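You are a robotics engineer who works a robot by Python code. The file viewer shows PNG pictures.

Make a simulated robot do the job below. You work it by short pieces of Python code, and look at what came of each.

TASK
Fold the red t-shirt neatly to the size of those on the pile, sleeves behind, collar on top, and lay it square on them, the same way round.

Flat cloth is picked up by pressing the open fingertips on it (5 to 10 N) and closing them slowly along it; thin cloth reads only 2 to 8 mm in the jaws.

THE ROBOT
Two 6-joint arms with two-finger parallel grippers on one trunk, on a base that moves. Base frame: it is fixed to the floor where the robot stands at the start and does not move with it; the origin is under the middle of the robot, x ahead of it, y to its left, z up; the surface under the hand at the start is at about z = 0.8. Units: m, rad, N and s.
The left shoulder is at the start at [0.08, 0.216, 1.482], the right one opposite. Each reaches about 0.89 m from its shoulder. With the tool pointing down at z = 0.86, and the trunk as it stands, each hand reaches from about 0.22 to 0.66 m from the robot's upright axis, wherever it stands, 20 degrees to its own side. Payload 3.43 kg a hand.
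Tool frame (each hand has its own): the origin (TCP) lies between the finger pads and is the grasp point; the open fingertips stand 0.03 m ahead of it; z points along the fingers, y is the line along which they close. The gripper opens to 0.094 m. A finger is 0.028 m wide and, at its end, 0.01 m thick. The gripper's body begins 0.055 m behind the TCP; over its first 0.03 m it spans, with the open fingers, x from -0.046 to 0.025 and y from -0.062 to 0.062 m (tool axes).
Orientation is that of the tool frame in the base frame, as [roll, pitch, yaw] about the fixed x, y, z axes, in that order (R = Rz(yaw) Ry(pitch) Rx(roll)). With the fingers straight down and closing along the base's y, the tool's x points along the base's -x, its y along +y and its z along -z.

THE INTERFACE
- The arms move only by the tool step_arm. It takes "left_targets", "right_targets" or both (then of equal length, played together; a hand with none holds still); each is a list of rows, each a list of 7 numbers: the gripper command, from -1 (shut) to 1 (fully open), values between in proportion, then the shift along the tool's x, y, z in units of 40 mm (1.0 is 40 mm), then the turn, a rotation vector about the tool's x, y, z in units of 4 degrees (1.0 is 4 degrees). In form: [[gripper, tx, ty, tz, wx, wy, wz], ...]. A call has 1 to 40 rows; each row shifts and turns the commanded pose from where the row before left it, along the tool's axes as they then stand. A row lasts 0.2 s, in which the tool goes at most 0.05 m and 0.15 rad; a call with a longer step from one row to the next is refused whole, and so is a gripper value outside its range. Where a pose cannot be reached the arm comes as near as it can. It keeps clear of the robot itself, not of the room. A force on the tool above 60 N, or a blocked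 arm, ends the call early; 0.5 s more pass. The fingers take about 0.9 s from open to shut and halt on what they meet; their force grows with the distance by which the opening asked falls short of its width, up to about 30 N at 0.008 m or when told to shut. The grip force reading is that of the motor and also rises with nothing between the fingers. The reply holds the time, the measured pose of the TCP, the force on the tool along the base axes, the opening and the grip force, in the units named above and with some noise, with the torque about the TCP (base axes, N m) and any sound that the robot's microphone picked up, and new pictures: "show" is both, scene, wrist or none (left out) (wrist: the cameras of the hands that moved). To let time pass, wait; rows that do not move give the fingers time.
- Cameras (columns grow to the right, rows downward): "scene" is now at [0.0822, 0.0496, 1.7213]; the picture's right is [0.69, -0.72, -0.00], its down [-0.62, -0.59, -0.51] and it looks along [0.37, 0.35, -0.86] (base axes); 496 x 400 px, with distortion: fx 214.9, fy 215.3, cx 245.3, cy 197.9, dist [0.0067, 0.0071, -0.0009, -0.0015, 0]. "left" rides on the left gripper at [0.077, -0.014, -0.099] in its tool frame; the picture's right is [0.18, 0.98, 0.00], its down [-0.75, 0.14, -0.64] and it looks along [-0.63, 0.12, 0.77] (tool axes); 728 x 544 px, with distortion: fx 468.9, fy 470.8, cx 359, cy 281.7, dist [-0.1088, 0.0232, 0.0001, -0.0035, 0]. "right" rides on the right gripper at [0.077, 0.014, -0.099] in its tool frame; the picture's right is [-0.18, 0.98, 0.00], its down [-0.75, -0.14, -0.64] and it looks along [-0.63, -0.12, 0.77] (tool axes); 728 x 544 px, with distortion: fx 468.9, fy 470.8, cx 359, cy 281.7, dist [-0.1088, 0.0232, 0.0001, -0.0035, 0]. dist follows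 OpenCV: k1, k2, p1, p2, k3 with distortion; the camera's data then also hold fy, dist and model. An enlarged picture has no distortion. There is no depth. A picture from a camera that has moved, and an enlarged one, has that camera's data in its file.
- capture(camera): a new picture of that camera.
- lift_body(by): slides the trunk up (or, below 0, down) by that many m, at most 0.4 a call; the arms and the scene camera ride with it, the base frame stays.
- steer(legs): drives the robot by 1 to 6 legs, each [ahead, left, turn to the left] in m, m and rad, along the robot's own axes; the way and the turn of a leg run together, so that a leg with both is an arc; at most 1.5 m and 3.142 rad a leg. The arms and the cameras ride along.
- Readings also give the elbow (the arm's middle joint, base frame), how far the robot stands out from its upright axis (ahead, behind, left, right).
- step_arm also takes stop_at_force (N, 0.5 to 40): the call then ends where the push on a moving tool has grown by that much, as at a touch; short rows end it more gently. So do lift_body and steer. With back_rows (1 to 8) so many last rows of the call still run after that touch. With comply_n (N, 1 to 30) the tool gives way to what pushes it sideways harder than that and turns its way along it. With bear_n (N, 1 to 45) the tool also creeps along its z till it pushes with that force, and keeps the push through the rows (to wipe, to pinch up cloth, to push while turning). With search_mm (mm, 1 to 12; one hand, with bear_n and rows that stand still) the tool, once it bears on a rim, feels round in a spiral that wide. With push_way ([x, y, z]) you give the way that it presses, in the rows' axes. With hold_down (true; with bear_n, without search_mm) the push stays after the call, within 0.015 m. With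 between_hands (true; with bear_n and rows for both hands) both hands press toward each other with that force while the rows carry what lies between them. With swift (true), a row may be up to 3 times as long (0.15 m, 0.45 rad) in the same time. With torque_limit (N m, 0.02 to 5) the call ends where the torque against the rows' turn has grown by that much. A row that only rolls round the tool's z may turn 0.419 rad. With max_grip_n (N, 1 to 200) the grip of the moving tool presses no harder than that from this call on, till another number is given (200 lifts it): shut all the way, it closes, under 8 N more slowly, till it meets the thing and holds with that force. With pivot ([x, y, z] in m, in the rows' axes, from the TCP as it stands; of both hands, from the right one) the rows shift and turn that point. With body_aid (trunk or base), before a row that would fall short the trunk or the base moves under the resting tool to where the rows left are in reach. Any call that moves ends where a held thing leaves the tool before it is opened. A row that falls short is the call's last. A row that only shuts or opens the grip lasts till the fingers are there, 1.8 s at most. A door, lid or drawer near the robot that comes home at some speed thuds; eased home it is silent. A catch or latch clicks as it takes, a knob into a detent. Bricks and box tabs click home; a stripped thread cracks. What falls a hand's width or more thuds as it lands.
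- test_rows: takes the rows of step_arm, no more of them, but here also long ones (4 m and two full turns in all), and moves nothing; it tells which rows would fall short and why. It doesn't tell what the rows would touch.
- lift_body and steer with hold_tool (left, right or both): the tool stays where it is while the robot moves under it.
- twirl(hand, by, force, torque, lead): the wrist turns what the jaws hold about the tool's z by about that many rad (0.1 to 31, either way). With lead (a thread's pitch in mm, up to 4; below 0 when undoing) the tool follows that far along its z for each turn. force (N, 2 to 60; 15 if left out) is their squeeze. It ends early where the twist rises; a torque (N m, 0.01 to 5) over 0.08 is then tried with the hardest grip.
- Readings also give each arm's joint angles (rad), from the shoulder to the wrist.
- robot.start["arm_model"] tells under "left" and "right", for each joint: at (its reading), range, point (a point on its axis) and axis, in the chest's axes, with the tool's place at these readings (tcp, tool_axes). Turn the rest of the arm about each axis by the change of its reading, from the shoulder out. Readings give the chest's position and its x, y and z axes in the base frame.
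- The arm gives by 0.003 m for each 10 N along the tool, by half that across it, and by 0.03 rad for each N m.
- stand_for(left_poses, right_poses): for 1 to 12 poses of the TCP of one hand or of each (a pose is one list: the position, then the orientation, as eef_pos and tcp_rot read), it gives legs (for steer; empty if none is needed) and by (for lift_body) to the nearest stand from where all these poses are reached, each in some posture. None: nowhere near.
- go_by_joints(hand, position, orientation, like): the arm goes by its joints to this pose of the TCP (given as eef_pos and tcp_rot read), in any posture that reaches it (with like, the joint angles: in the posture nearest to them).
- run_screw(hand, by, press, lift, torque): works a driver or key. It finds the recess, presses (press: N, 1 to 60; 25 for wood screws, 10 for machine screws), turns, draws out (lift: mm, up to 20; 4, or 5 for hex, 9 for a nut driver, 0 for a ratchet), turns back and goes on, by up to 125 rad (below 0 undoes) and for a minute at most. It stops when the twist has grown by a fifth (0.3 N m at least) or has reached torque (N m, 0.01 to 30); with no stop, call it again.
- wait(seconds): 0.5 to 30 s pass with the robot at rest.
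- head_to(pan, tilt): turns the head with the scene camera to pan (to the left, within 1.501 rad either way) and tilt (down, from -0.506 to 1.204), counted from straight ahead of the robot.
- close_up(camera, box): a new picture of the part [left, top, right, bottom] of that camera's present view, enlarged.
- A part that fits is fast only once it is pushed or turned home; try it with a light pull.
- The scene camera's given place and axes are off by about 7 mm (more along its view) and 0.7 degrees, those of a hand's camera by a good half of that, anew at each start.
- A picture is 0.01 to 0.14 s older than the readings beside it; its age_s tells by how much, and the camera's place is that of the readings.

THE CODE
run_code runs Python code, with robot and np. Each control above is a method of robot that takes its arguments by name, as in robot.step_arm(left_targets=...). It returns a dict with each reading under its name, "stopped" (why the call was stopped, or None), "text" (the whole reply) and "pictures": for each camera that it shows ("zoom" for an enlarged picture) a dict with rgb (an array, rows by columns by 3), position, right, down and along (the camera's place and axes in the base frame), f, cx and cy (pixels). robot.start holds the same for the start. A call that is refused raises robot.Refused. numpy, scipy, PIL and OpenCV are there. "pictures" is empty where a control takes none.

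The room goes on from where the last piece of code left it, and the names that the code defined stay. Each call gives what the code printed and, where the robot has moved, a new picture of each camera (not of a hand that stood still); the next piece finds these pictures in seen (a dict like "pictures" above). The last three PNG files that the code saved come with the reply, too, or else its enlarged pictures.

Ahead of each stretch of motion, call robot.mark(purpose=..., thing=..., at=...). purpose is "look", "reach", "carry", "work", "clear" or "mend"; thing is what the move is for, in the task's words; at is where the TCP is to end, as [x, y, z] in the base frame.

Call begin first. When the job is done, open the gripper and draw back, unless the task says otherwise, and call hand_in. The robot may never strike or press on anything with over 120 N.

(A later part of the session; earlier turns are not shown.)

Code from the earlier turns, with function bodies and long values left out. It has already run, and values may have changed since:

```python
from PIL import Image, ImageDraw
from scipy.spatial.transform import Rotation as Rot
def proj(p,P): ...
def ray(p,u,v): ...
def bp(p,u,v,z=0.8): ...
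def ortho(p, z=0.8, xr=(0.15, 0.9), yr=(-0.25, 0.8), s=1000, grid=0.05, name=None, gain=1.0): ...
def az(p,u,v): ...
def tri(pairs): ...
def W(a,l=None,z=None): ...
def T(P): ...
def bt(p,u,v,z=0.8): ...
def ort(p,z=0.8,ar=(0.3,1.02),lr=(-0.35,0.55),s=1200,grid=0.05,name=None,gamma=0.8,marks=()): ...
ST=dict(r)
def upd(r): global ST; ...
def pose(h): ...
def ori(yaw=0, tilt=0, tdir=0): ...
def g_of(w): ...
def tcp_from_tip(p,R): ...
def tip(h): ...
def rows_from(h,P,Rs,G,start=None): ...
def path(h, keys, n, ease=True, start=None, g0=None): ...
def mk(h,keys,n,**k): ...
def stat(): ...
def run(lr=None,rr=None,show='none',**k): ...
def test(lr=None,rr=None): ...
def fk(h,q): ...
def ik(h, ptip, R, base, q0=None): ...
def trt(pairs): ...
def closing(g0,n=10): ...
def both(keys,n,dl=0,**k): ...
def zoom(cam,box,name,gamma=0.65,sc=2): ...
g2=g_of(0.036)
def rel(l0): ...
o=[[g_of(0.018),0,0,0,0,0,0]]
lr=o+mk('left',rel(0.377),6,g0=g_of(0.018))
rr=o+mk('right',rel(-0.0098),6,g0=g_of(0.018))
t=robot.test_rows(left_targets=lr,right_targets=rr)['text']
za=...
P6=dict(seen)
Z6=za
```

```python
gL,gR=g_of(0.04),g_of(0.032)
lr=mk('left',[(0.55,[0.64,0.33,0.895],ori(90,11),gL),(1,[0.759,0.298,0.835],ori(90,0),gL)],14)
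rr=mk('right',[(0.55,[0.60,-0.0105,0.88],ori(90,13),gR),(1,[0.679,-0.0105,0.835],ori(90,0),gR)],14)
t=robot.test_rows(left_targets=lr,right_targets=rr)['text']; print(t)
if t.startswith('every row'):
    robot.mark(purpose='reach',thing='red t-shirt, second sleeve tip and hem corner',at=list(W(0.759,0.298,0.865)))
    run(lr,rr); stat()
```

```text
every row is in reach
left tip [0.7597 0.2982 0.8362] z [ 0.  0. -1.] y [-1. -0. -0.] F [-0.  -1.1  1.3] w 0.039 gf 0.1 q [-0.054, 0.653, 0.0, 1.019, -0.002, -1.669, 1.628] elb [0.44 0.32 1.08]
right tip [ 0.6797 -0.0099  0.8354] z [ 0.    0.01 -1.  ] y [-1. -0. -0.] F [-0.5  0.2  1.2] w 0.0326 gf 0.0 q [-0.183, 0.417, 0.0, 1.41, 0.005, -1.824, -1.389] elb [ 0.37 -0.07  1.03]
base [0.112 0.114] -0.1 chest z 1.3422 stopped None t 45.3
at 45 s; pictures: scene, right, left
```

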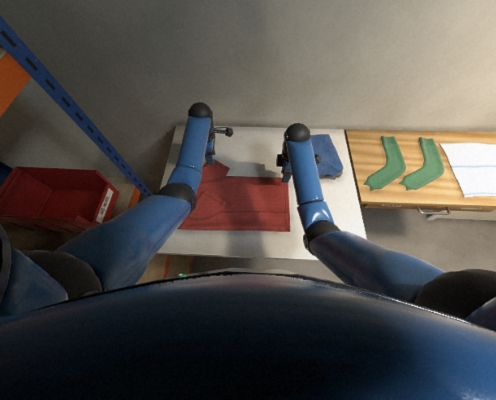

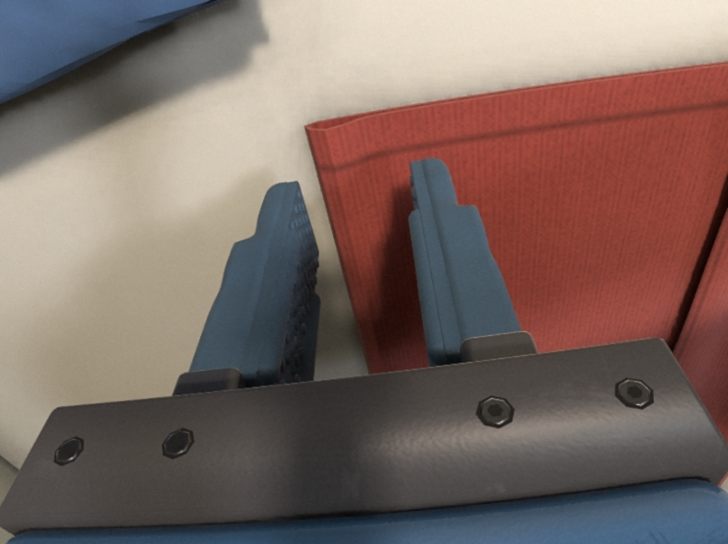

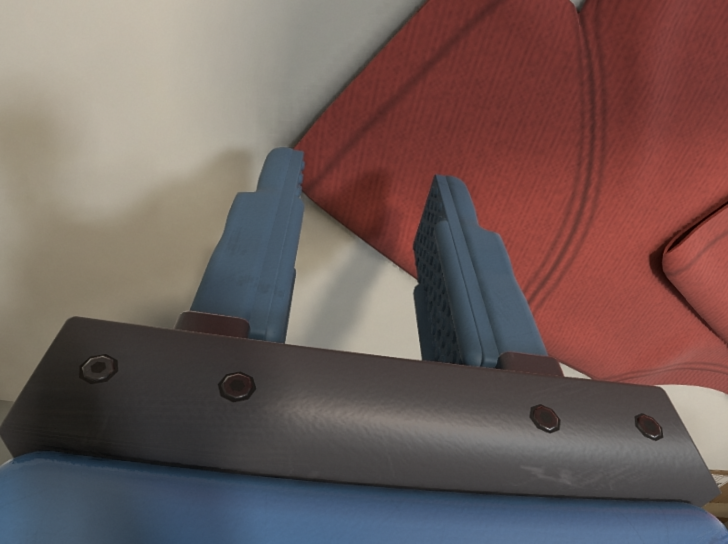

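```python
P7=dict(seen)
for k,(uv,z) in {'hem far':((305,126),0.803),'side':((368,373),0.803),'hem mid':((520,88),0.802)}.items(): print('R',k,bt(P7['right'],*uv,z).round(4))
for k,(uv,z) in {'cuff':((294,147),0.803),'cuff2':((428,0),0.803),'sh':((304,194),0.803),'sh2':((415,278),0.803),'tip1':((661,262),0.808)}.items(): print('L',k,bt(P7['left'],*uv,z).round(4))
# where the fingertip corners appear, against the model
for h in ('left','right'):
    p,R=pose(h); w=ST[h+'_gripper_width']
    print(h,[proj(P7[h],W(p+R.apply([x,y,0.03]))).round(0) for y in (-w/2,w/2) for x in (0.014,-0.014)])
def foot(a,l,w,yaw=90):
    R=ori(yaw); return [np.array([a,l,0])+R.apply([x,s*y,0]) for s in (-1,1) for y in (w/2,w/2+0.01) for x in (-0.014,0.014)]
ort(P7['left'],z=0.803,ar=(0.6,0.85),lr=(0.2,0.42),s=3000,grid=0.02,name='o1.png',marks=foot(0.759,0.298,0.04))
ort(P7['right'],z=0.803,ar=(0.55,0.76),lr=(-0.07,0.12),s=3000,grid=0.02,name='o2.png',marks=foot(0.679,-0.0105,0.032))
```

```text
R hem far [ 0.6955 -0.0284  0.803 ]
R side [0.6971 0.1111 0.803 ]
R hem mid [ 0.6191 -0.0285  0.802 ]
L cuff [0.7857 0.2964 0.803 ]
L cuff2 [0.75   0.2395 0.803 ]
L sh [0.7798 0.3154 0.803 ]
L sh2 [0.7258 0.3486 0.803 ]
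L tip1 [0.6206 0.3149 0.808 ]
left [array([307., 160.]), array([298., 236.]), array([433., 181.]), array([411., 253.])]
right [array([297., 181.]), array([319., 253.]), array([402., 163.]), array([413., 238.])]
at 45 s; pictures: o1.png, o2.png
```

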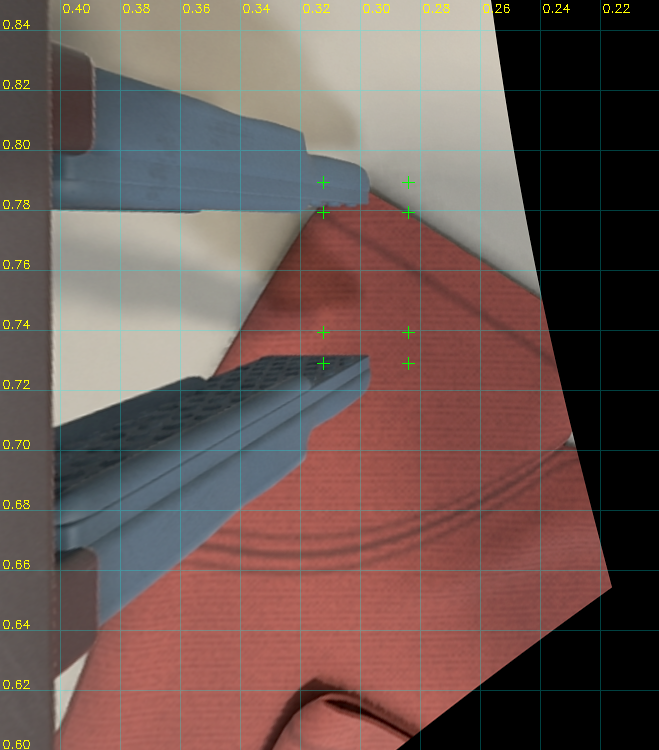

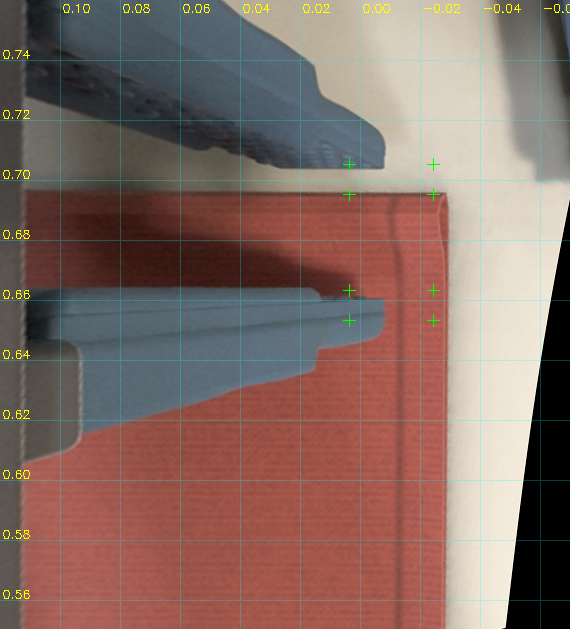

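```python
robot.mark(purpose='reach',thing='red t-shirt, second sleeve tip and hem corner',at=list(W(0.757,0.301,0.832)))
lr=mk('left',[(1,[0.757,0.301,0.808],ori(90),gL)],4); rr=mk('right',[(1,[0.676,-0.0105,0.808],ori(90),gR)],4)
run(lr,rr)
r=run([[gL,0,0,0,0,0,0]]*6,[[gR,0,0,0,0,0,0]]*6,bear_n=8,show='wrist'); stat()
Image.fromarray(r['pictures']['right']['rgb']).save('g1.png');Image.fromarray(r['pictures']['left']['rgb']).save('g2.png')
robot.mark(purpose='work',thing='red t-shirt, pinch sleeve tip and hem corner',at=list(W(0.757,0.301,0.832)))
def closing(g0,n=4): return [[float(g),0,0,0,0,0,0] for g in np.linspace(g0,-1,n+1)[1:]]+[[-1,0,0,0,0,0,0]]
r=run(closing(gL),closing(gR),bear_n=8); stat()
```

```text
left tip [0.7571 0.3018 0.8025] z [ 0.01  0.   -1.  ] y [-1.   -0.   -0.01] F [-0.2 -1.9  7.5] w 0.0391 gf 0.4 q [-0.049, 0.654, 0.0, 0.908, -0.002, -1.557, 1.623] elb [0.44 0.32 1.08]
right tip [ 0.6753 -0.0102  0.8025] z [ 0. -0. -1.] y [-1. -0. -0.] F [0.9 0.6 6.8] w 0.0317 gf 0.5 q [-0.188, 0.401, 0.0, 1.33, -0.003, -1.731, -1.386] elb [ 0.36 -0.07  1.02]
base [0.112 0.114] -0.1 chest z 1.3423 stopped None t 47.9
left tip [0.7578 0.3014 0.8026] z [ 0.01  0.   -1.  ] y [-1.   -0.   -0.01] F [ 1.1 -0.9  8.4] w 0.0026 gf 11.0 q [-0.049, 0.654, 0.0, 0.906, 0.0, -1.555, 1.623] elb [0.44 0.32 1.08]
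right tip [ 0.6759 -0.0104  0.8025] z [ 0. -0. -1.] y [-1. -0. -0.] F [1.2 1.9 7.6] w 0.0023 gf 30.0 q [-0.188, 0.401, 0.0, 1.328, -0.005, -1.73, -1.386] elb [ 0.36 -0.07  1.02]
base [0.112 0.114] -0.1 chest z 1.3422 stopped None t 54.7
at 55 s; pictures: scene, right, left, g1.png, g2.png
```

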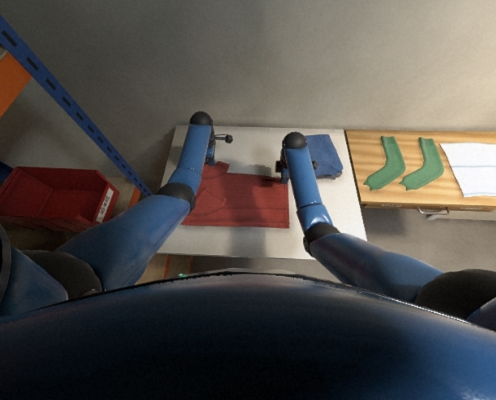

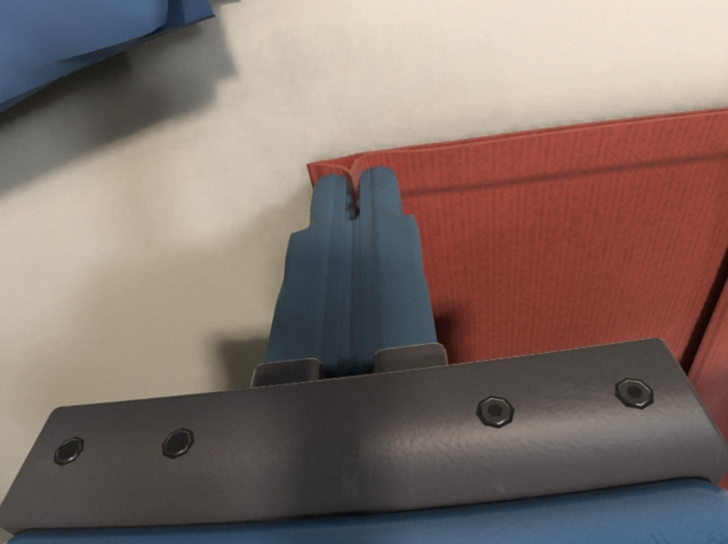

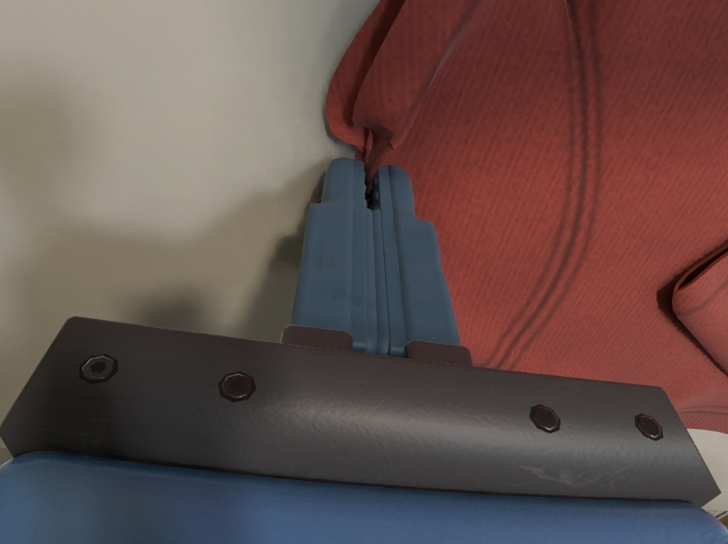

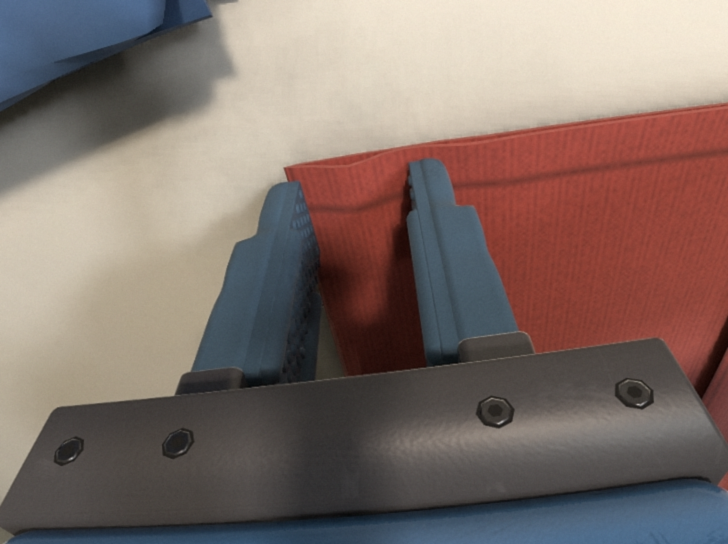

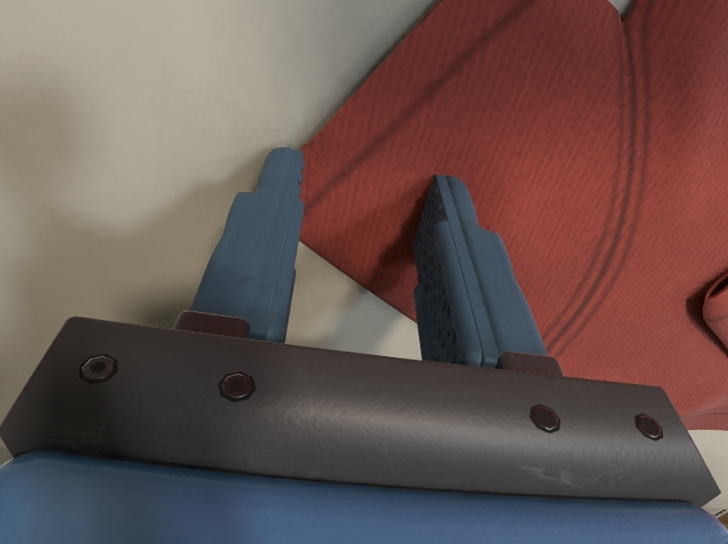

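```python
P8=dict(seen)
za=zoom('scene',[140,120,320,270],'g1.png'); ort(za,name='o1.png',ar=(0.4,0.85),lr=(-0.1,0.47),s=1800)
zoom('right',[290,130,420,230],'g2.png',sc=1)
print('flap1 edge now',bt(P8['right'],710,297,0.808).round(4),'before',bt(P7['right'],705,280,0.808).round(4))
print('tip1 now',bt(P8['left'],671,300,0.808).round(4))
print('corner',bt(P8['right'],307,164,0.803).round(4))
```

```text
flap1 edge now [0.5502 0.0457 0.808 ] before [0.5299 0.0708 0.808 ]
tip1 now [0.6372 0.313  0.808 ]
corner [ 0.6878 -0.0294  0.803 ]
at 55 s; pictures: g1.png, o1.png, g2.png
```

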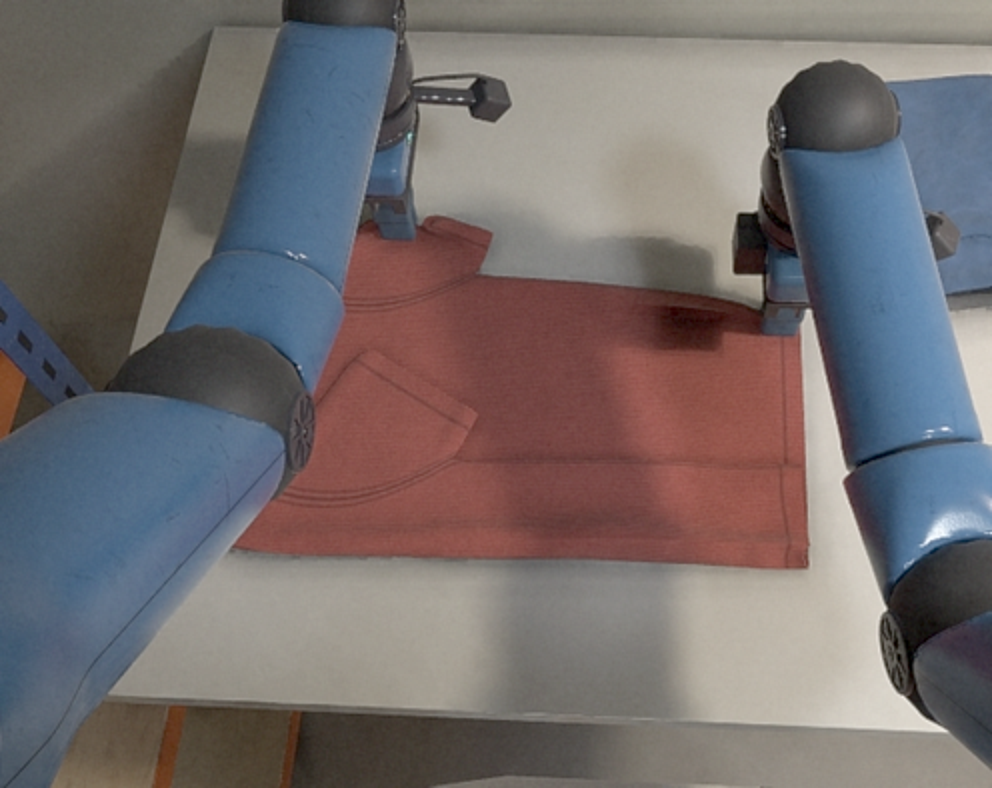

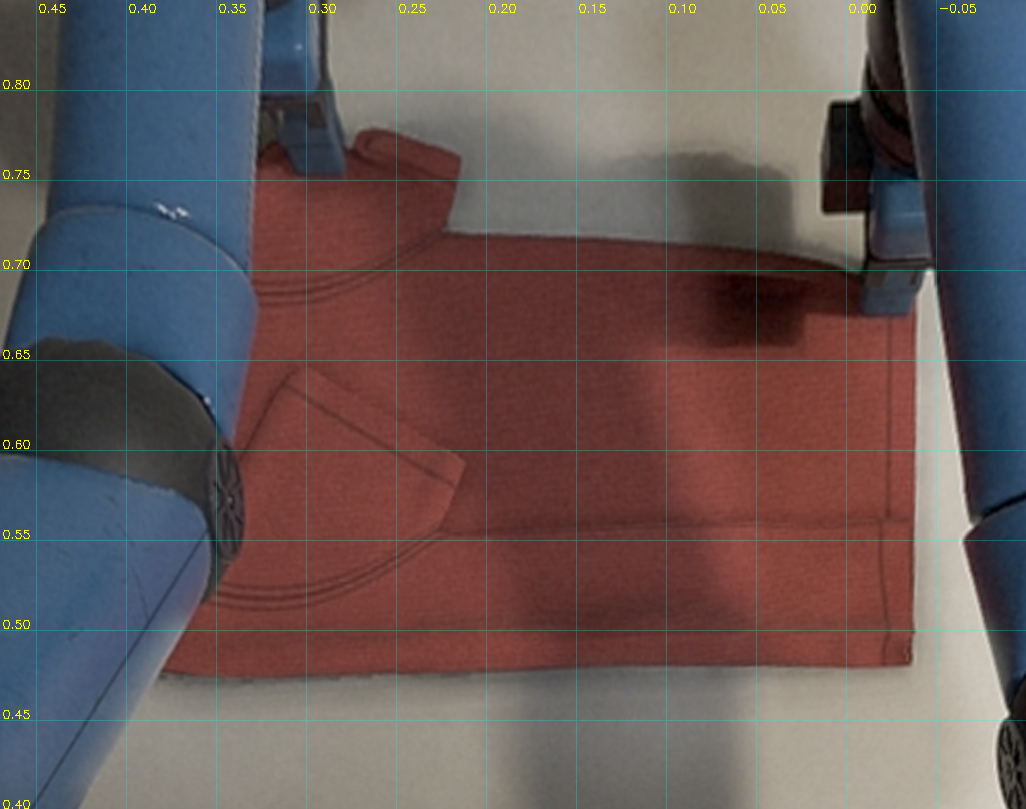

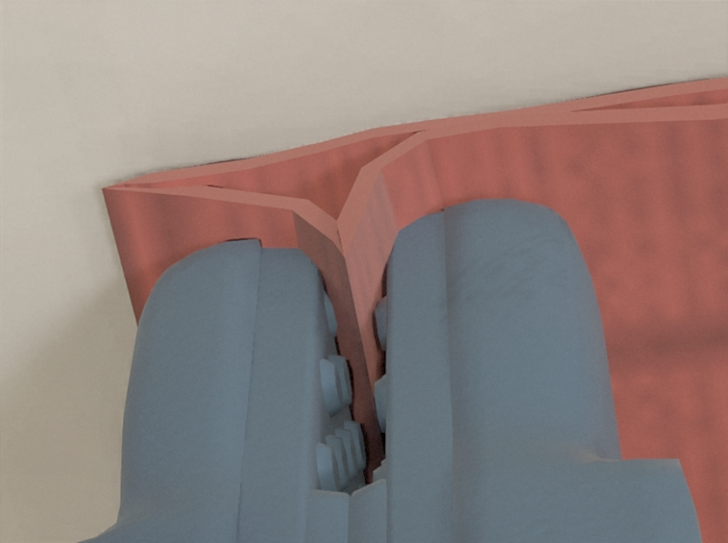

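```python
def arc(a0,a1,l0,z1,hh,t1,n=6):
    c=(a0+a1)/2; rad=(a0-a1)/2; ks=[]
    for i in range(1,n+1):
        f=np.pi*i/n
        ks.append((i/n,[c+rad*np.cos(f),l0,0.8025+(z1-0.8025)*i/n+hh*np.sin(f)],ori(90,t1*min(1,i/(n*0.7))),-1))
    return ks
lr=mk('left',arc(0.7575,0.538,0.301,0.824,0.098,35,8),24); rr=mk('right',arc(0.676,0.613,-0.0105,0.819,0.03,35,8),24)
t=robot.test_rows(left_targets=lr,right_targets=rr)['text']; print(t)
if t.startswith('every row'):
    robot.mark(purpose='work',thing='red t-shirt, fold the second side and sleeve in',at=list(W(0.521,0.301,0.849)))
    run(lr,rr); stat()
    za=zoom('scene',[140,130,320,260],'g1.png'); ort(za,name='o1.png',ar=(0.4,0.85),lr=(-0.1,0.47),s=1800)
```

```text
every row is in reach
left tip [0.5373 0.3008 0.8214] z [ 0.57  0.   -0.82] y [-0.82 -0.   -0.57] F [ 0.6 -0.5 -0.5] w 0.0025 gf 10.4 q [-0.136, -0.391, 0.0, 2.147, -0.087, -1.157, 1.719] elb [0.09 0.34 0.99]
right tip [ 0.613  -0.0106  0.8152] z [ 0.57  0.   -0.82] y [-0.82  0.01 -0.57] F [-0.7 -0.4  2. ] w 0.0023 gf 29.5 q [-0.305, -0.147, 0.0, 1.925, -0.185, -1.197, -1.244] elb [ 0.17 -0.11  0.98]
base [0.112 0.114] -0.1 chest z 1.3422 stopped None t 60.0
at 60 s; pictures: scene, right, left, g1.png, o1.png
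```

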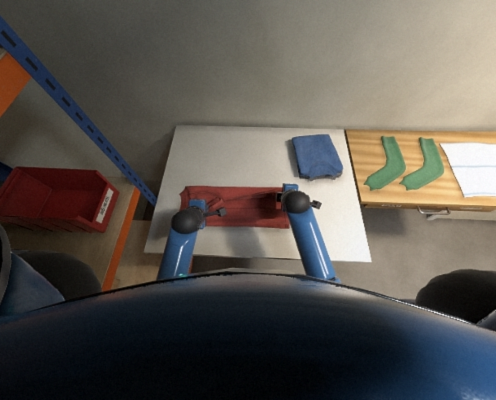

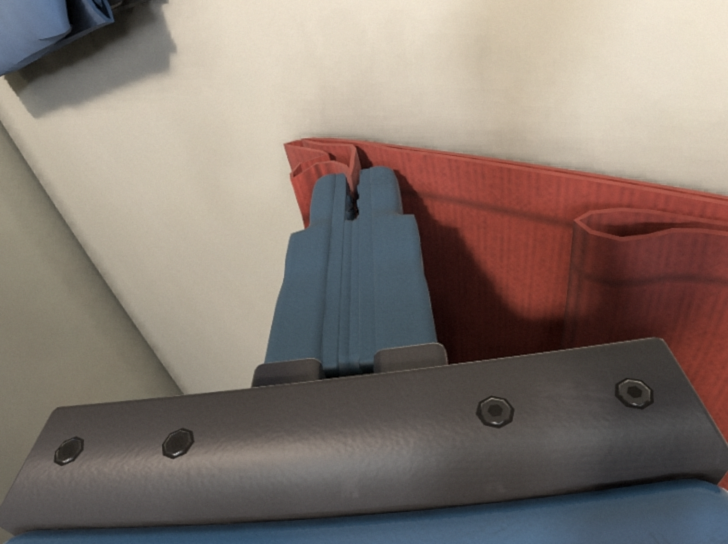

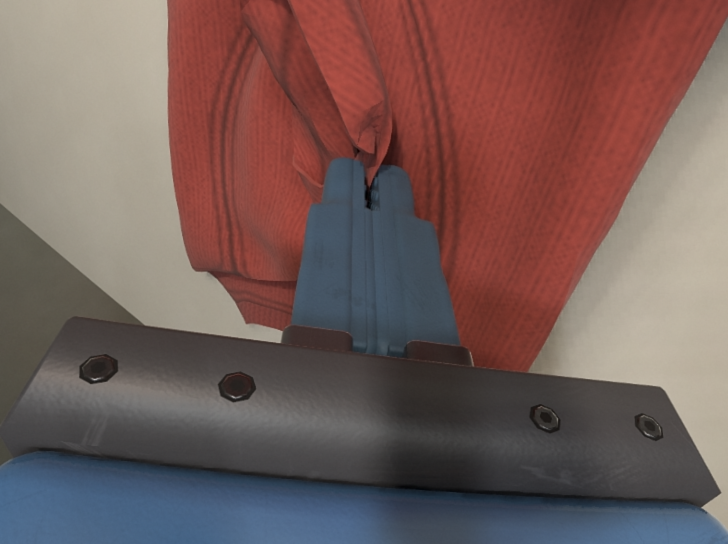

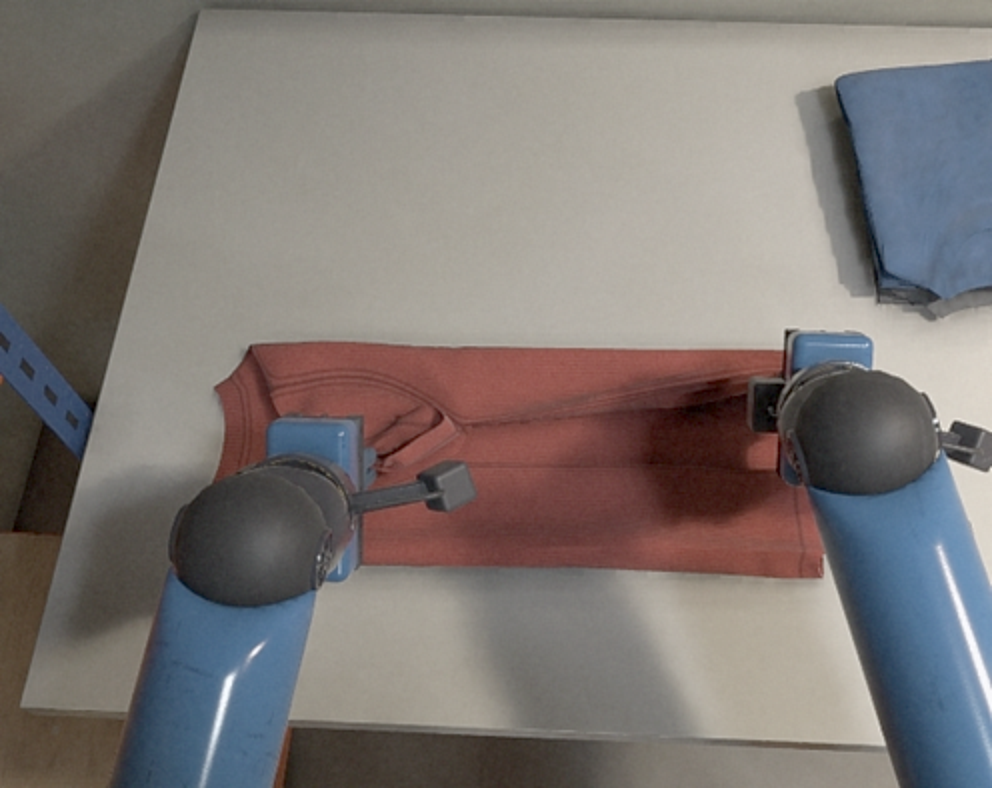

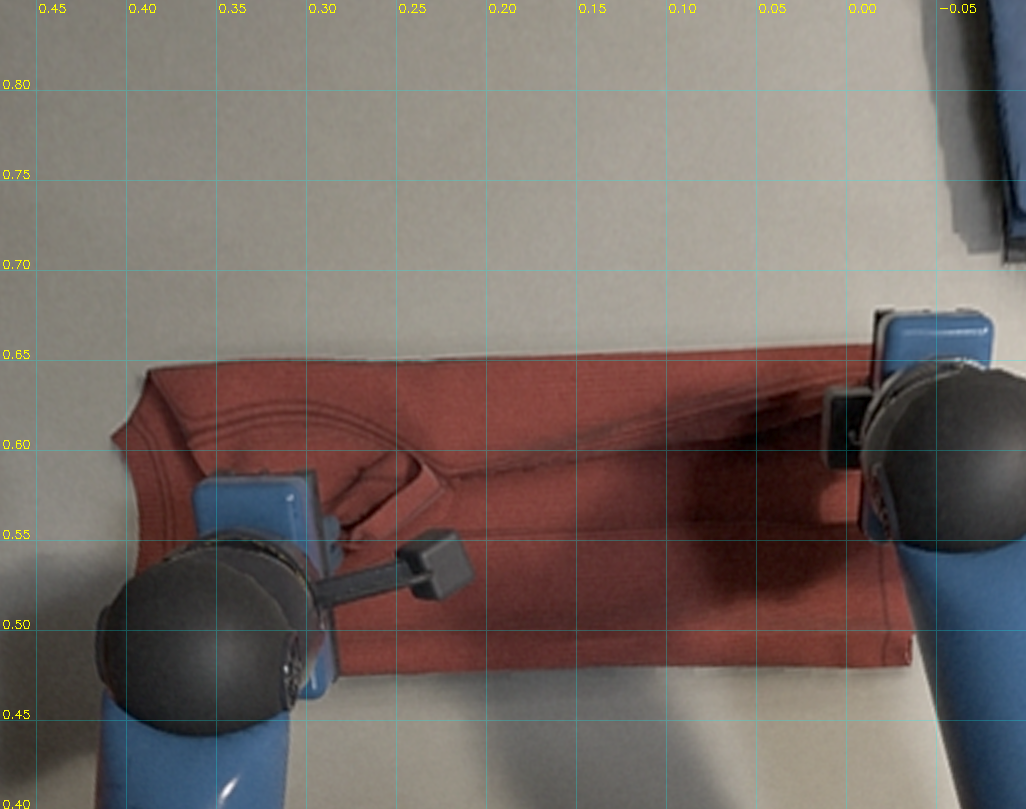

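```python
robot.mark(purpose='clear',thing='red t-shirt, second flap',at=list(W(0.49,0.301,0.92)))
def rel(a,l0,z,da): return [(0.25,[a-0.008,l0,z+0.005],ori(90,34),g_of(0.022)),(0.6,[a-da,l0,z+0.022],ori(90,30),g_of(0.03)),(1,[a-da-0.005,l0,0.89],ori(90,22),g_of(0.036))]
o=[[g_of(0.015),0,0,0,0,0,0]]
lr=o+mk('left',rel(0.537,0.301,0.822,0.035),10,g0=g_of(0.015)); rr=o+mk('right',rel(0.613,-0.0105,0.816,0.04),10,g0=g_of(0.015))
t=robot.test_rows(left_targets=lr,right_targets=rr)['text']; print(t)
if t.startswith('every row'):
    run(lr,rr); stat()
    za=zoom('scene',[140,130,320,260],'g1.png'); ort(za,name='o1.png',ar=(0.4,0.85),lr=(-0.1,0.47),s=1800)
```

```text
every row is in reach
left tip [0.4974 0.3011 0.8902] z [ 0.38 -0.   -0.93] y [-0.93 -0.   -0.38] F [ 0.9 -2.  -1. ] w 0.0346 gf 0.0 q [-0.127, -0.311, 0.0, 2.391, -0.045, -1.695, 1.686] elb [0.12 0.34 0.99]
right tip [ 0.5681 -0.0102  0.8902] z [ 0.38 -0.   -0.93] y [-0.93 -0.   -0.38] F [ 0.2  0.7 -2.1] w 0.0343 gf 0.0 q [-0.307, -0.07, 0.0, 2.176, -0.117, -1.735, -1.311] elb [ 0.2  -0.1   0.98]
base [0.112 0.114] -0.1 chest z 1.3422 stopped None t 67.4
at 67 s; pictures: scene, right, left, g1.png, o1.png
```

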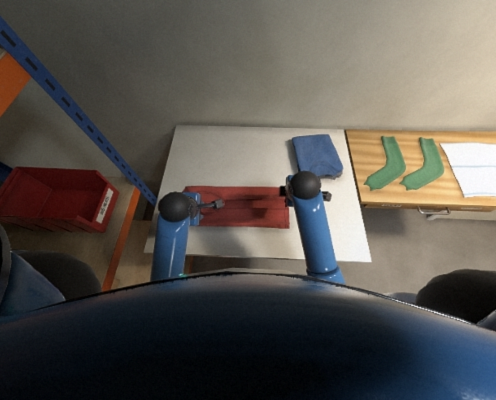

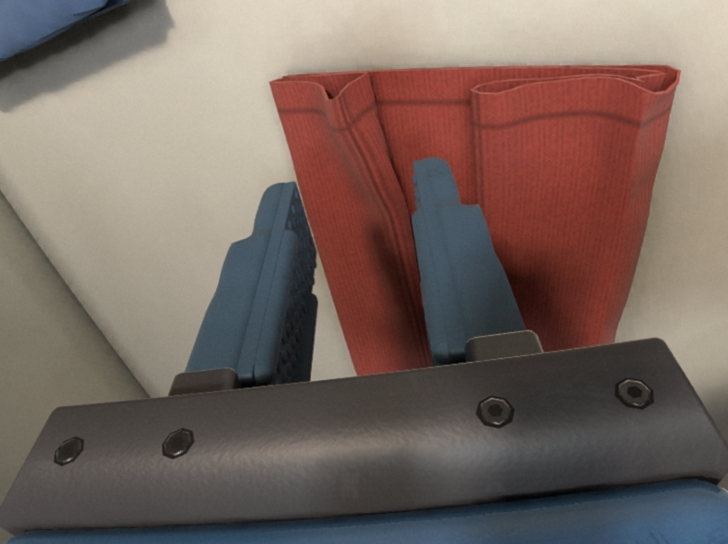

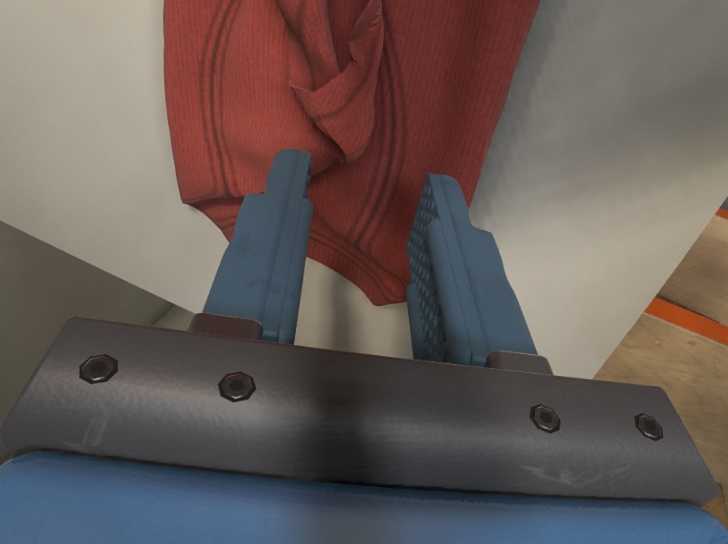

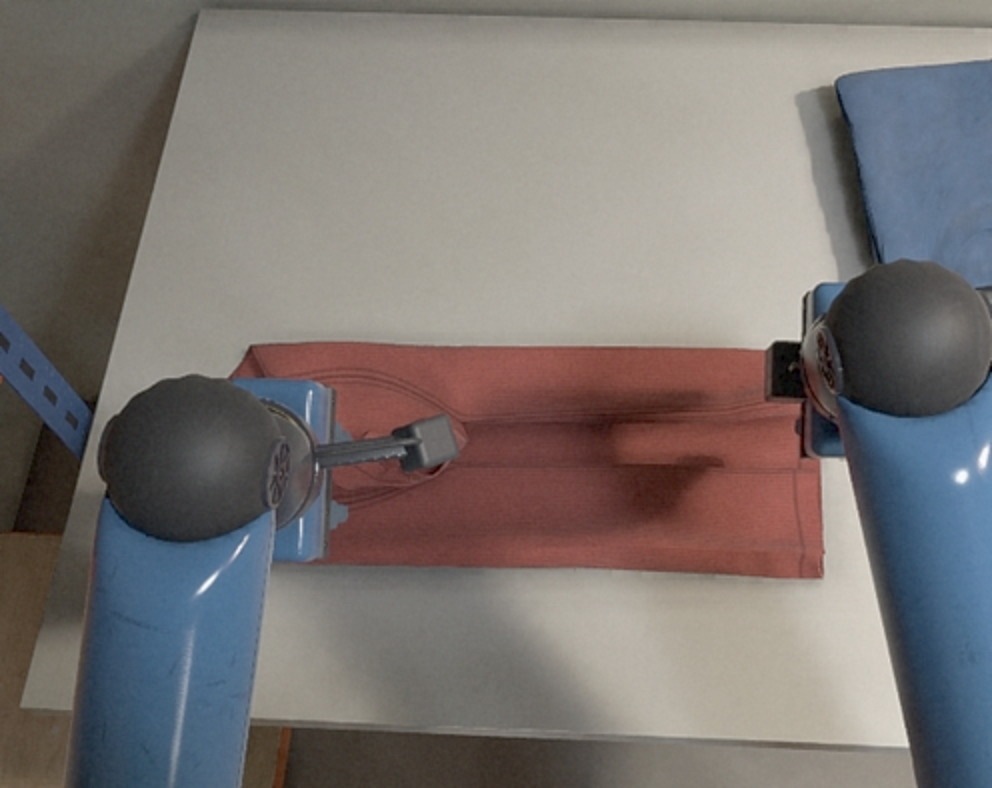

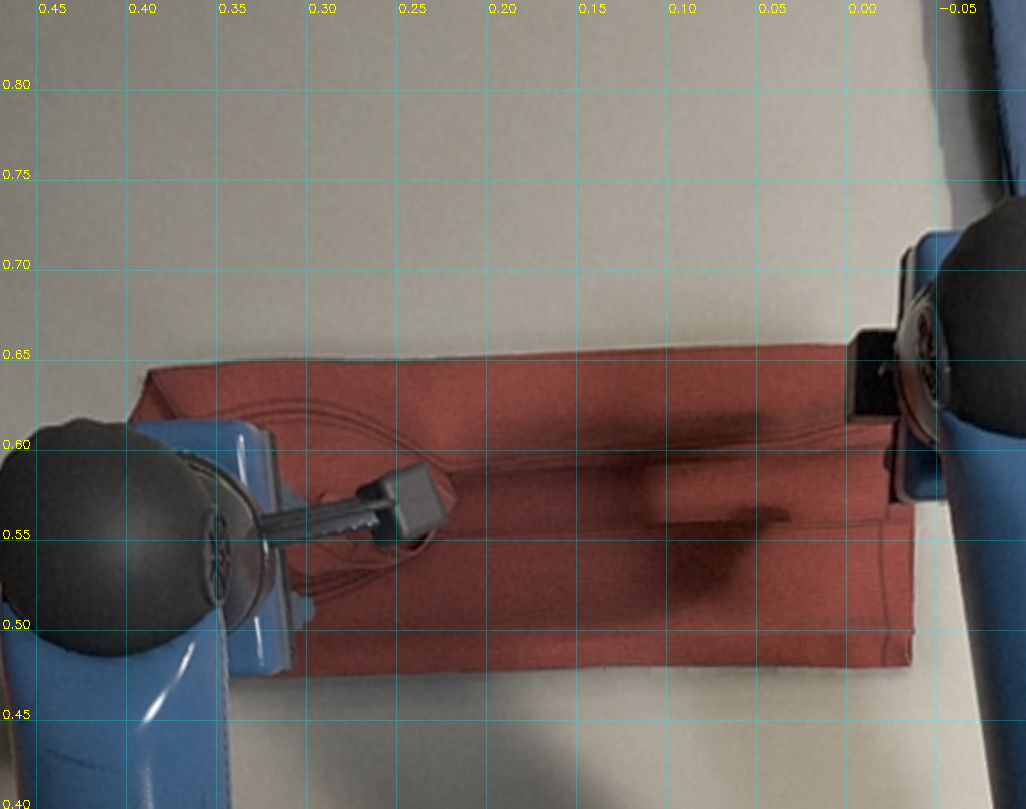

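```python
P9=dict(seen); Z9=za
zoom('left',[150,0,480,320],'g1.png',sc=1.6)
zoom('right',[255,40,420,160],'g2.png',sc=1.4)
ort(P9['left'],z=0.808,ar=(0.42,0.70),lr=(0.2,0.46),s=3000,grid=0.02,name='o1.png')
```

```text
at 67 s; pictures: g1.png, g2.png, o1.png
```

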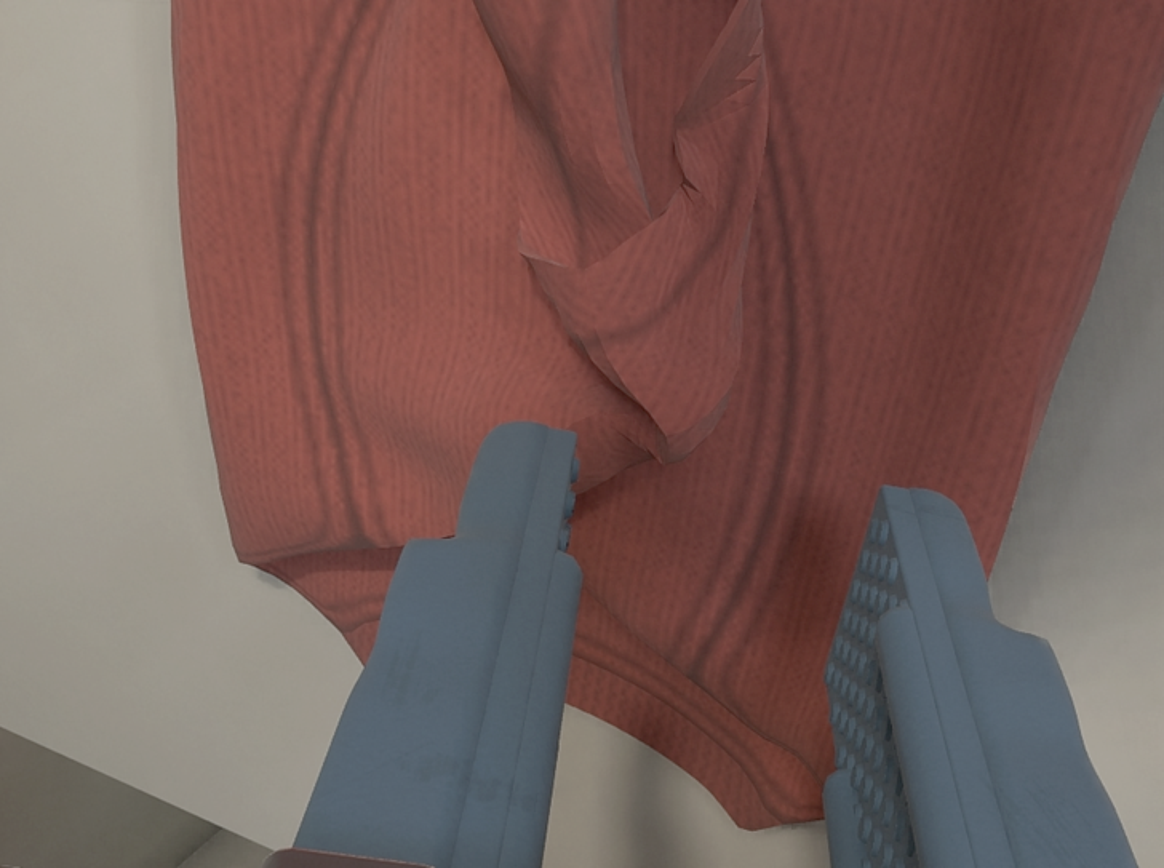

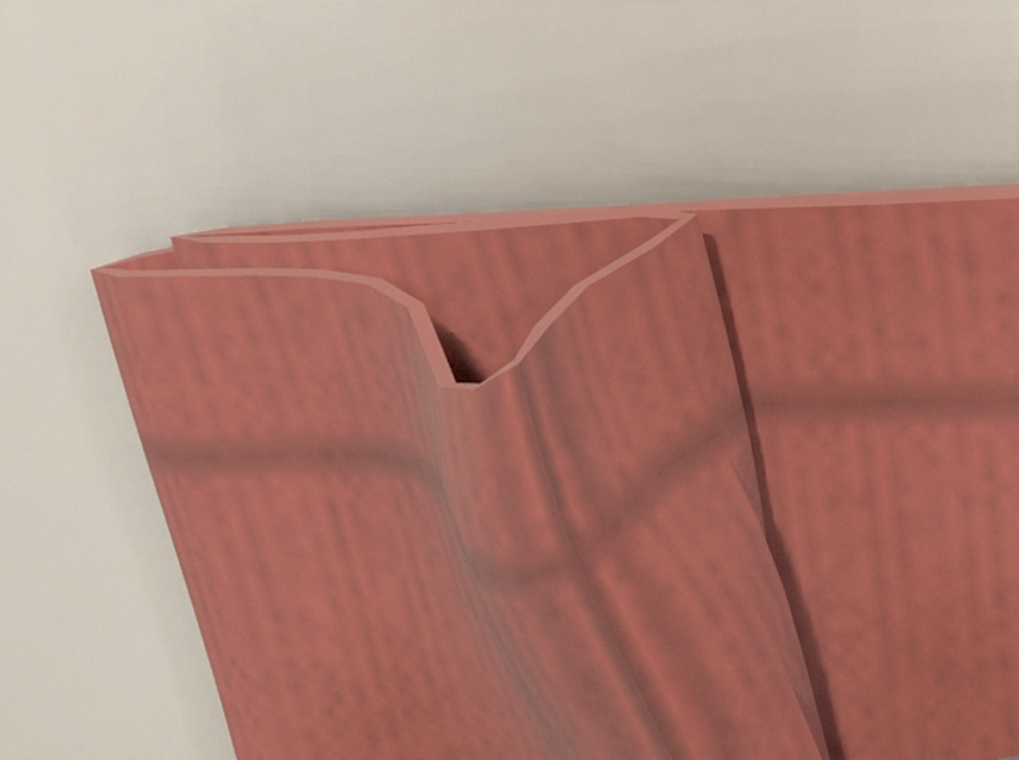

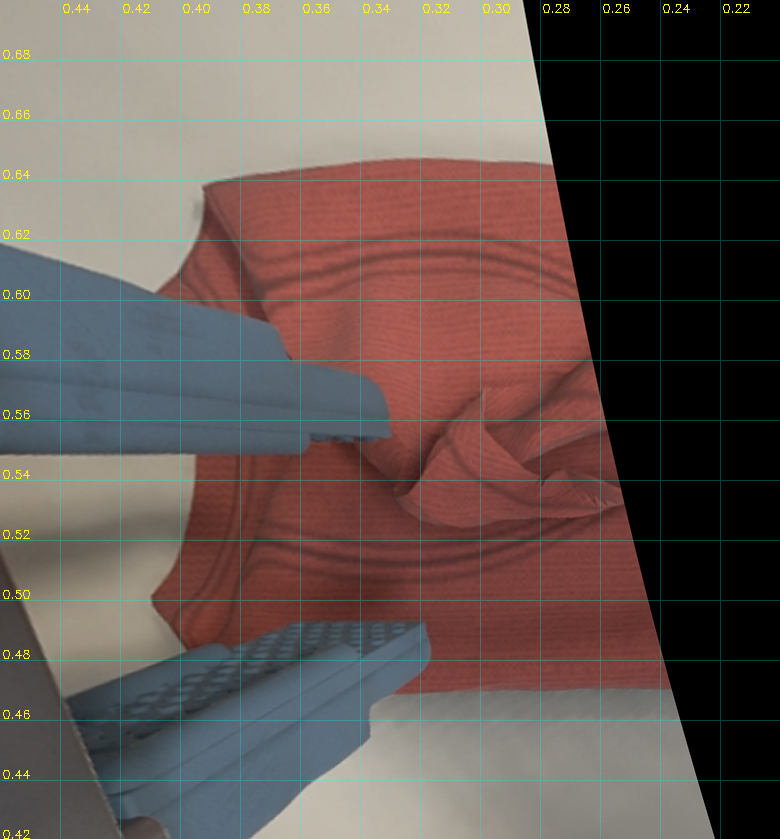

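```python
def sw(h,tilt,splay=12,yaw=0):
    return Rot.from_euler('z',yaw,degrees=True)*ori(-90 if h=='left' else 90,tilt)*Rot.from_euler('y',-splay,degrees=True)
l0=0.07
def chk(nm,a_,z_,tl,B,lc=l0,sp=12,half=0.061):
    for h,s in (('left',1),('right',-1)):
        q,e,pts=ik(h,[a_,lc+s*half,z_],sw(h,tl,sp),B,q0=[-0.3,0.2,0,1.8,0,-1.2,-1.4])
        print('%-8s %-5s'%(nm,h),q.round(2),round(e,4),'elbow',pts[3].round(2),'wrist',pts[5].round(2))
for A in (-0.16,-0.22):
    print('base',A)
    for ch in (1.10,1.18,1.26):
        chk('grip%.2f'%ch,0.364,0.803,80,(A,l0,0,ch))
    for ch in (1.18,1.26,1.34):
        chk('pull%.2f'%ch,0.21,0.94,45,(A,l0,0,ch))
    chk('top',0.33,1.02,40,(A,l0,0,1.26))
    for ch in (1.18,1.26):
        chk('rel%.2f'%ch,0.53,0.83,5,(A,l0,0,ch))
```

```text
base -0.16
grip1.10 left  [-0.45 -0.27  0.    2.28 -0.39 -0.65 -1.17] 0.0 elbow [-0.14  0.31  0.74] wrist [0.14 0.18 0.84]
grip1.10 right [-0.45 -0.27  0.    2.28 -0.39 -0.65 -1.17] 0.0 elbow [-0.13 -0.17  0.74] wrist [ 0.14 -0.04  0.84]
grip1.18 left  [-0.45 -0.31  0.    2.06 -0.61 -0.42 -0.92] 0.0 elbow [-0.15  0.32  0.82] wrist [0.14 0.18 0.84]
grip1.18 right [-0.45 -0.31  0.    2.06 -0.61 -0.42 -0.92] 0.0 elbow [-0.15 -0.18  0.82] wrist [ 0.14 -0.04  0.84]
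grip1.26 left  [-0.45 -0.3   0.    1.8  -1.17 -0.26 -0.34] 0.0 elbow [-0.14  0.32  0.9 ] wrist [0.14 0.18 0.84]
grip1.26 right [-0.45 -0.3   0.    1.8  -1.17 -0.26 -0.34] 0.0 elbow [-0.14 -0.18  0.9 ] wrist [ 0.14 -0.04  0.84]
pull1.18 left  [-0.84  0.09  0.    2.57 -0.58 -2.01 -1.17] 0.0727 elbow [-0.03  0.23  0.82] wrist [0.09 0.1  1.09]
pull1.18 right [-0.84  0.09  0.    2.57 -0.58 -2.01 -1.17] 0.0725 elbow [-0.03 -0.1   0.82] wrist [0.09 0.04 1.09]
pull1.26 left  [-0.77 -0.3   0.    2.57 -0.41 -1.54 -1.  ] 0.0366 elbow [-0.13  0.34  0.9 ] wrist [0.06 0.15 1.08]
pull1.26 right [-0.77 -0.3   0.    2.57 -0.41 -1.54 -1.  ] 0.0364 elbow [-0.13 -0.2   0.9 ] wrist [ 0.06 -0.01  1.08]
pull1.34 left  [-0.69 -0.49  0.    2.49 -0.3  -1.25 -0.98] 0.0 elbow [-0.19  0.37  1.  ] wrist [0.05 0.18 1.1 ]
pull1.34 right [-0.69 -0.49  0.    2.49 -0.3  -1.25 -0.98] 0.0 elbow [-0.19 -0.23  1.  ] wrist [ 0.05 -0.04  1.1 ]
top      left  [-0.38  0.24  0.    2.49 -0.05 -2.01 -1.3 ] 0.0014 elbow [0.03 0.24 0.92] wrist [0.18 0.18 1.19]
top      right [-0.38  0.24  0.    2.49 -0.05 -2.01 -1.3 ] 0.0014 elbow [ 0.03 -0.1   0.92] wrist [ 0.18 -0.04  1.19]
rel1.18  left  [-0.18  0.84  0.    1.15  0.2  -1.86 -1.33] 0.0 elbow [0.21 0.23 0.97] wrist [0.51 0.18 1.06]
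rel1.18  right [-0.18  0.84  0.    1.15  0.2  -1.86 -1.33] 0.0 elbow [ 0.21 -0.09  0.97] wrist [ 0.51 -0.04  1.06]
rel1.26  left  [-0.18  0.78  0.    1.    0.19 -1.66 -1.37] 0.0 elbow [0.2  0.24 1.03] wrist [0.51 0.18 1.06]
rel1.26  right [-0.18  0.78  0.    1.    0.19 -1.66 -1.37] 0.0 elbow [ 0.2  -0.1   1.03] wrist [ 0.51 -0.04  1.06]
base -0.22
grip1.10 left  [-0.36 -0.11  0.    2.14 -0.25 -0.64 -1.31] 0.0 elbow [-0.14  0.29  0.74] wrist [0.14 0.18 0.84]
grip1.10 right [-0.36 -0.11  0.    2.14 -0.25 -0.64 -1.31] 0.0 elbow [-0.14 -0.15  0.74] wrist [ 0.14 -0.04  0.84]
grip1.18 left  [-0.36 -0.16  0.    1.93 -0.39 -0.4  -1.14] 0.0 elbow [-0.16  0.29  0.82] wrist [0.14 0.18 0.84]
grip1.18 right [-0.36 -0.16  0.    1.93 -0.39 -0.4  -1.14] 0.0 elbow [-0.16 -0.15  0.82] wrist [ 0.14 -0.04  0.84]
grip1.26 left  [-0.36 -0.15  0.    1.67 -0.89 -0.19 -0.62] 0.0 elbow [-0.16  0.29  0.9 ] wrist [0.14 0.18 0.84]
grip1.26 right [-0.36 -0.15  0.    1.67 -0.9  -0.19 -0.62] 0.0 elbow [-0.16 -0.15  0.9 ] wrist [ 0.14 -0.04  0.84]
pull1.18 left  [-0.54  0.16  0.    2.57 -0.22 -2.01 -1.27] 0.0343 elbow [-0.06  0.24  0.83] wrist [0.08 0.15 1.1 ]
pull1.18 right [-0.54  0.16  0.    2.57 -0.23 -2.01 -1.27] 0.0341 elbow [-0.06 -0.1   0.83] wrist [ 0.08 -0.01  1.1 ]
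pull1.26 left  [-0.51 -0.18  0.    2.57 -0.16 -1.59 -1.21] 0.0006 elbow [-0.17  0.3   0.9 ] wrist [0.05 0.18 1.1 ]
pull1.26 right [-0.51 -0.18  0.    2.57 -0.16 -1.59 -1.21] 0.0004 elbow [-0.17 -0.16  0.9 ] wrist [ 0.05 -0.04  1.1 ]
pull1.34 left  [-0.51 -0.33  0.    2.39 -0.17 -1.27 -1.16] 0.0 elbow [-0.21  0.33  0.99] wrist [0.05 0.18 1.1 ]
pull1.34 right [-0.51 -0.33  0.    2.39 -0.17 -1.27 -1.16] 0.0 elbow [-0.21 -0.19  0.99] wrist [ 0.05 -0.04  1.1 ]
top      left  [-0.32  0.35  0.    2.31  0.   -1.93 -1.33] 0.0 elbow [0.01 0.24 0.93] wrist [0.18 0.18 1.2 ]
top      right [-0.32  0.35  0.    2.31  0.   -1.93 -1.33] 0.0 elbow [ 0.01 -0.1   0.93] wrist [ 0.18 -0.04  1.2 ]
rel1.18  left  [-0.16  1.1   0.    0.63  0.19 -1.6  -1.4 ] 0.0 elbow [0.19 0.23 1.05] wrist [0.51 0.18 1.06]
rel1.18  right [-0.16  1.1   0.    0.63  0.19 -1.6  -1.4 ] 0.0 elbow [ 0.19 -0.09  1.05] wrist [ 0.51 -0.04  1.06]
rel1.26  left  [-0.16  1.17  0.    0.22  0.2  -1.26 -1.47] 0.0036 elbow [0.2  0.23 1.15] wrist [0.5  0.18 1.06]
rel1.26  right [-0.16  1.17  0.    0.22  0.2  -1.26 -1.47] 0.0035 elbow [ 0.2  -0.09  1.15] wrist [ 0.51 -0.04  1.06]
at 67 s; pictures: none, as the robot has not moved
```

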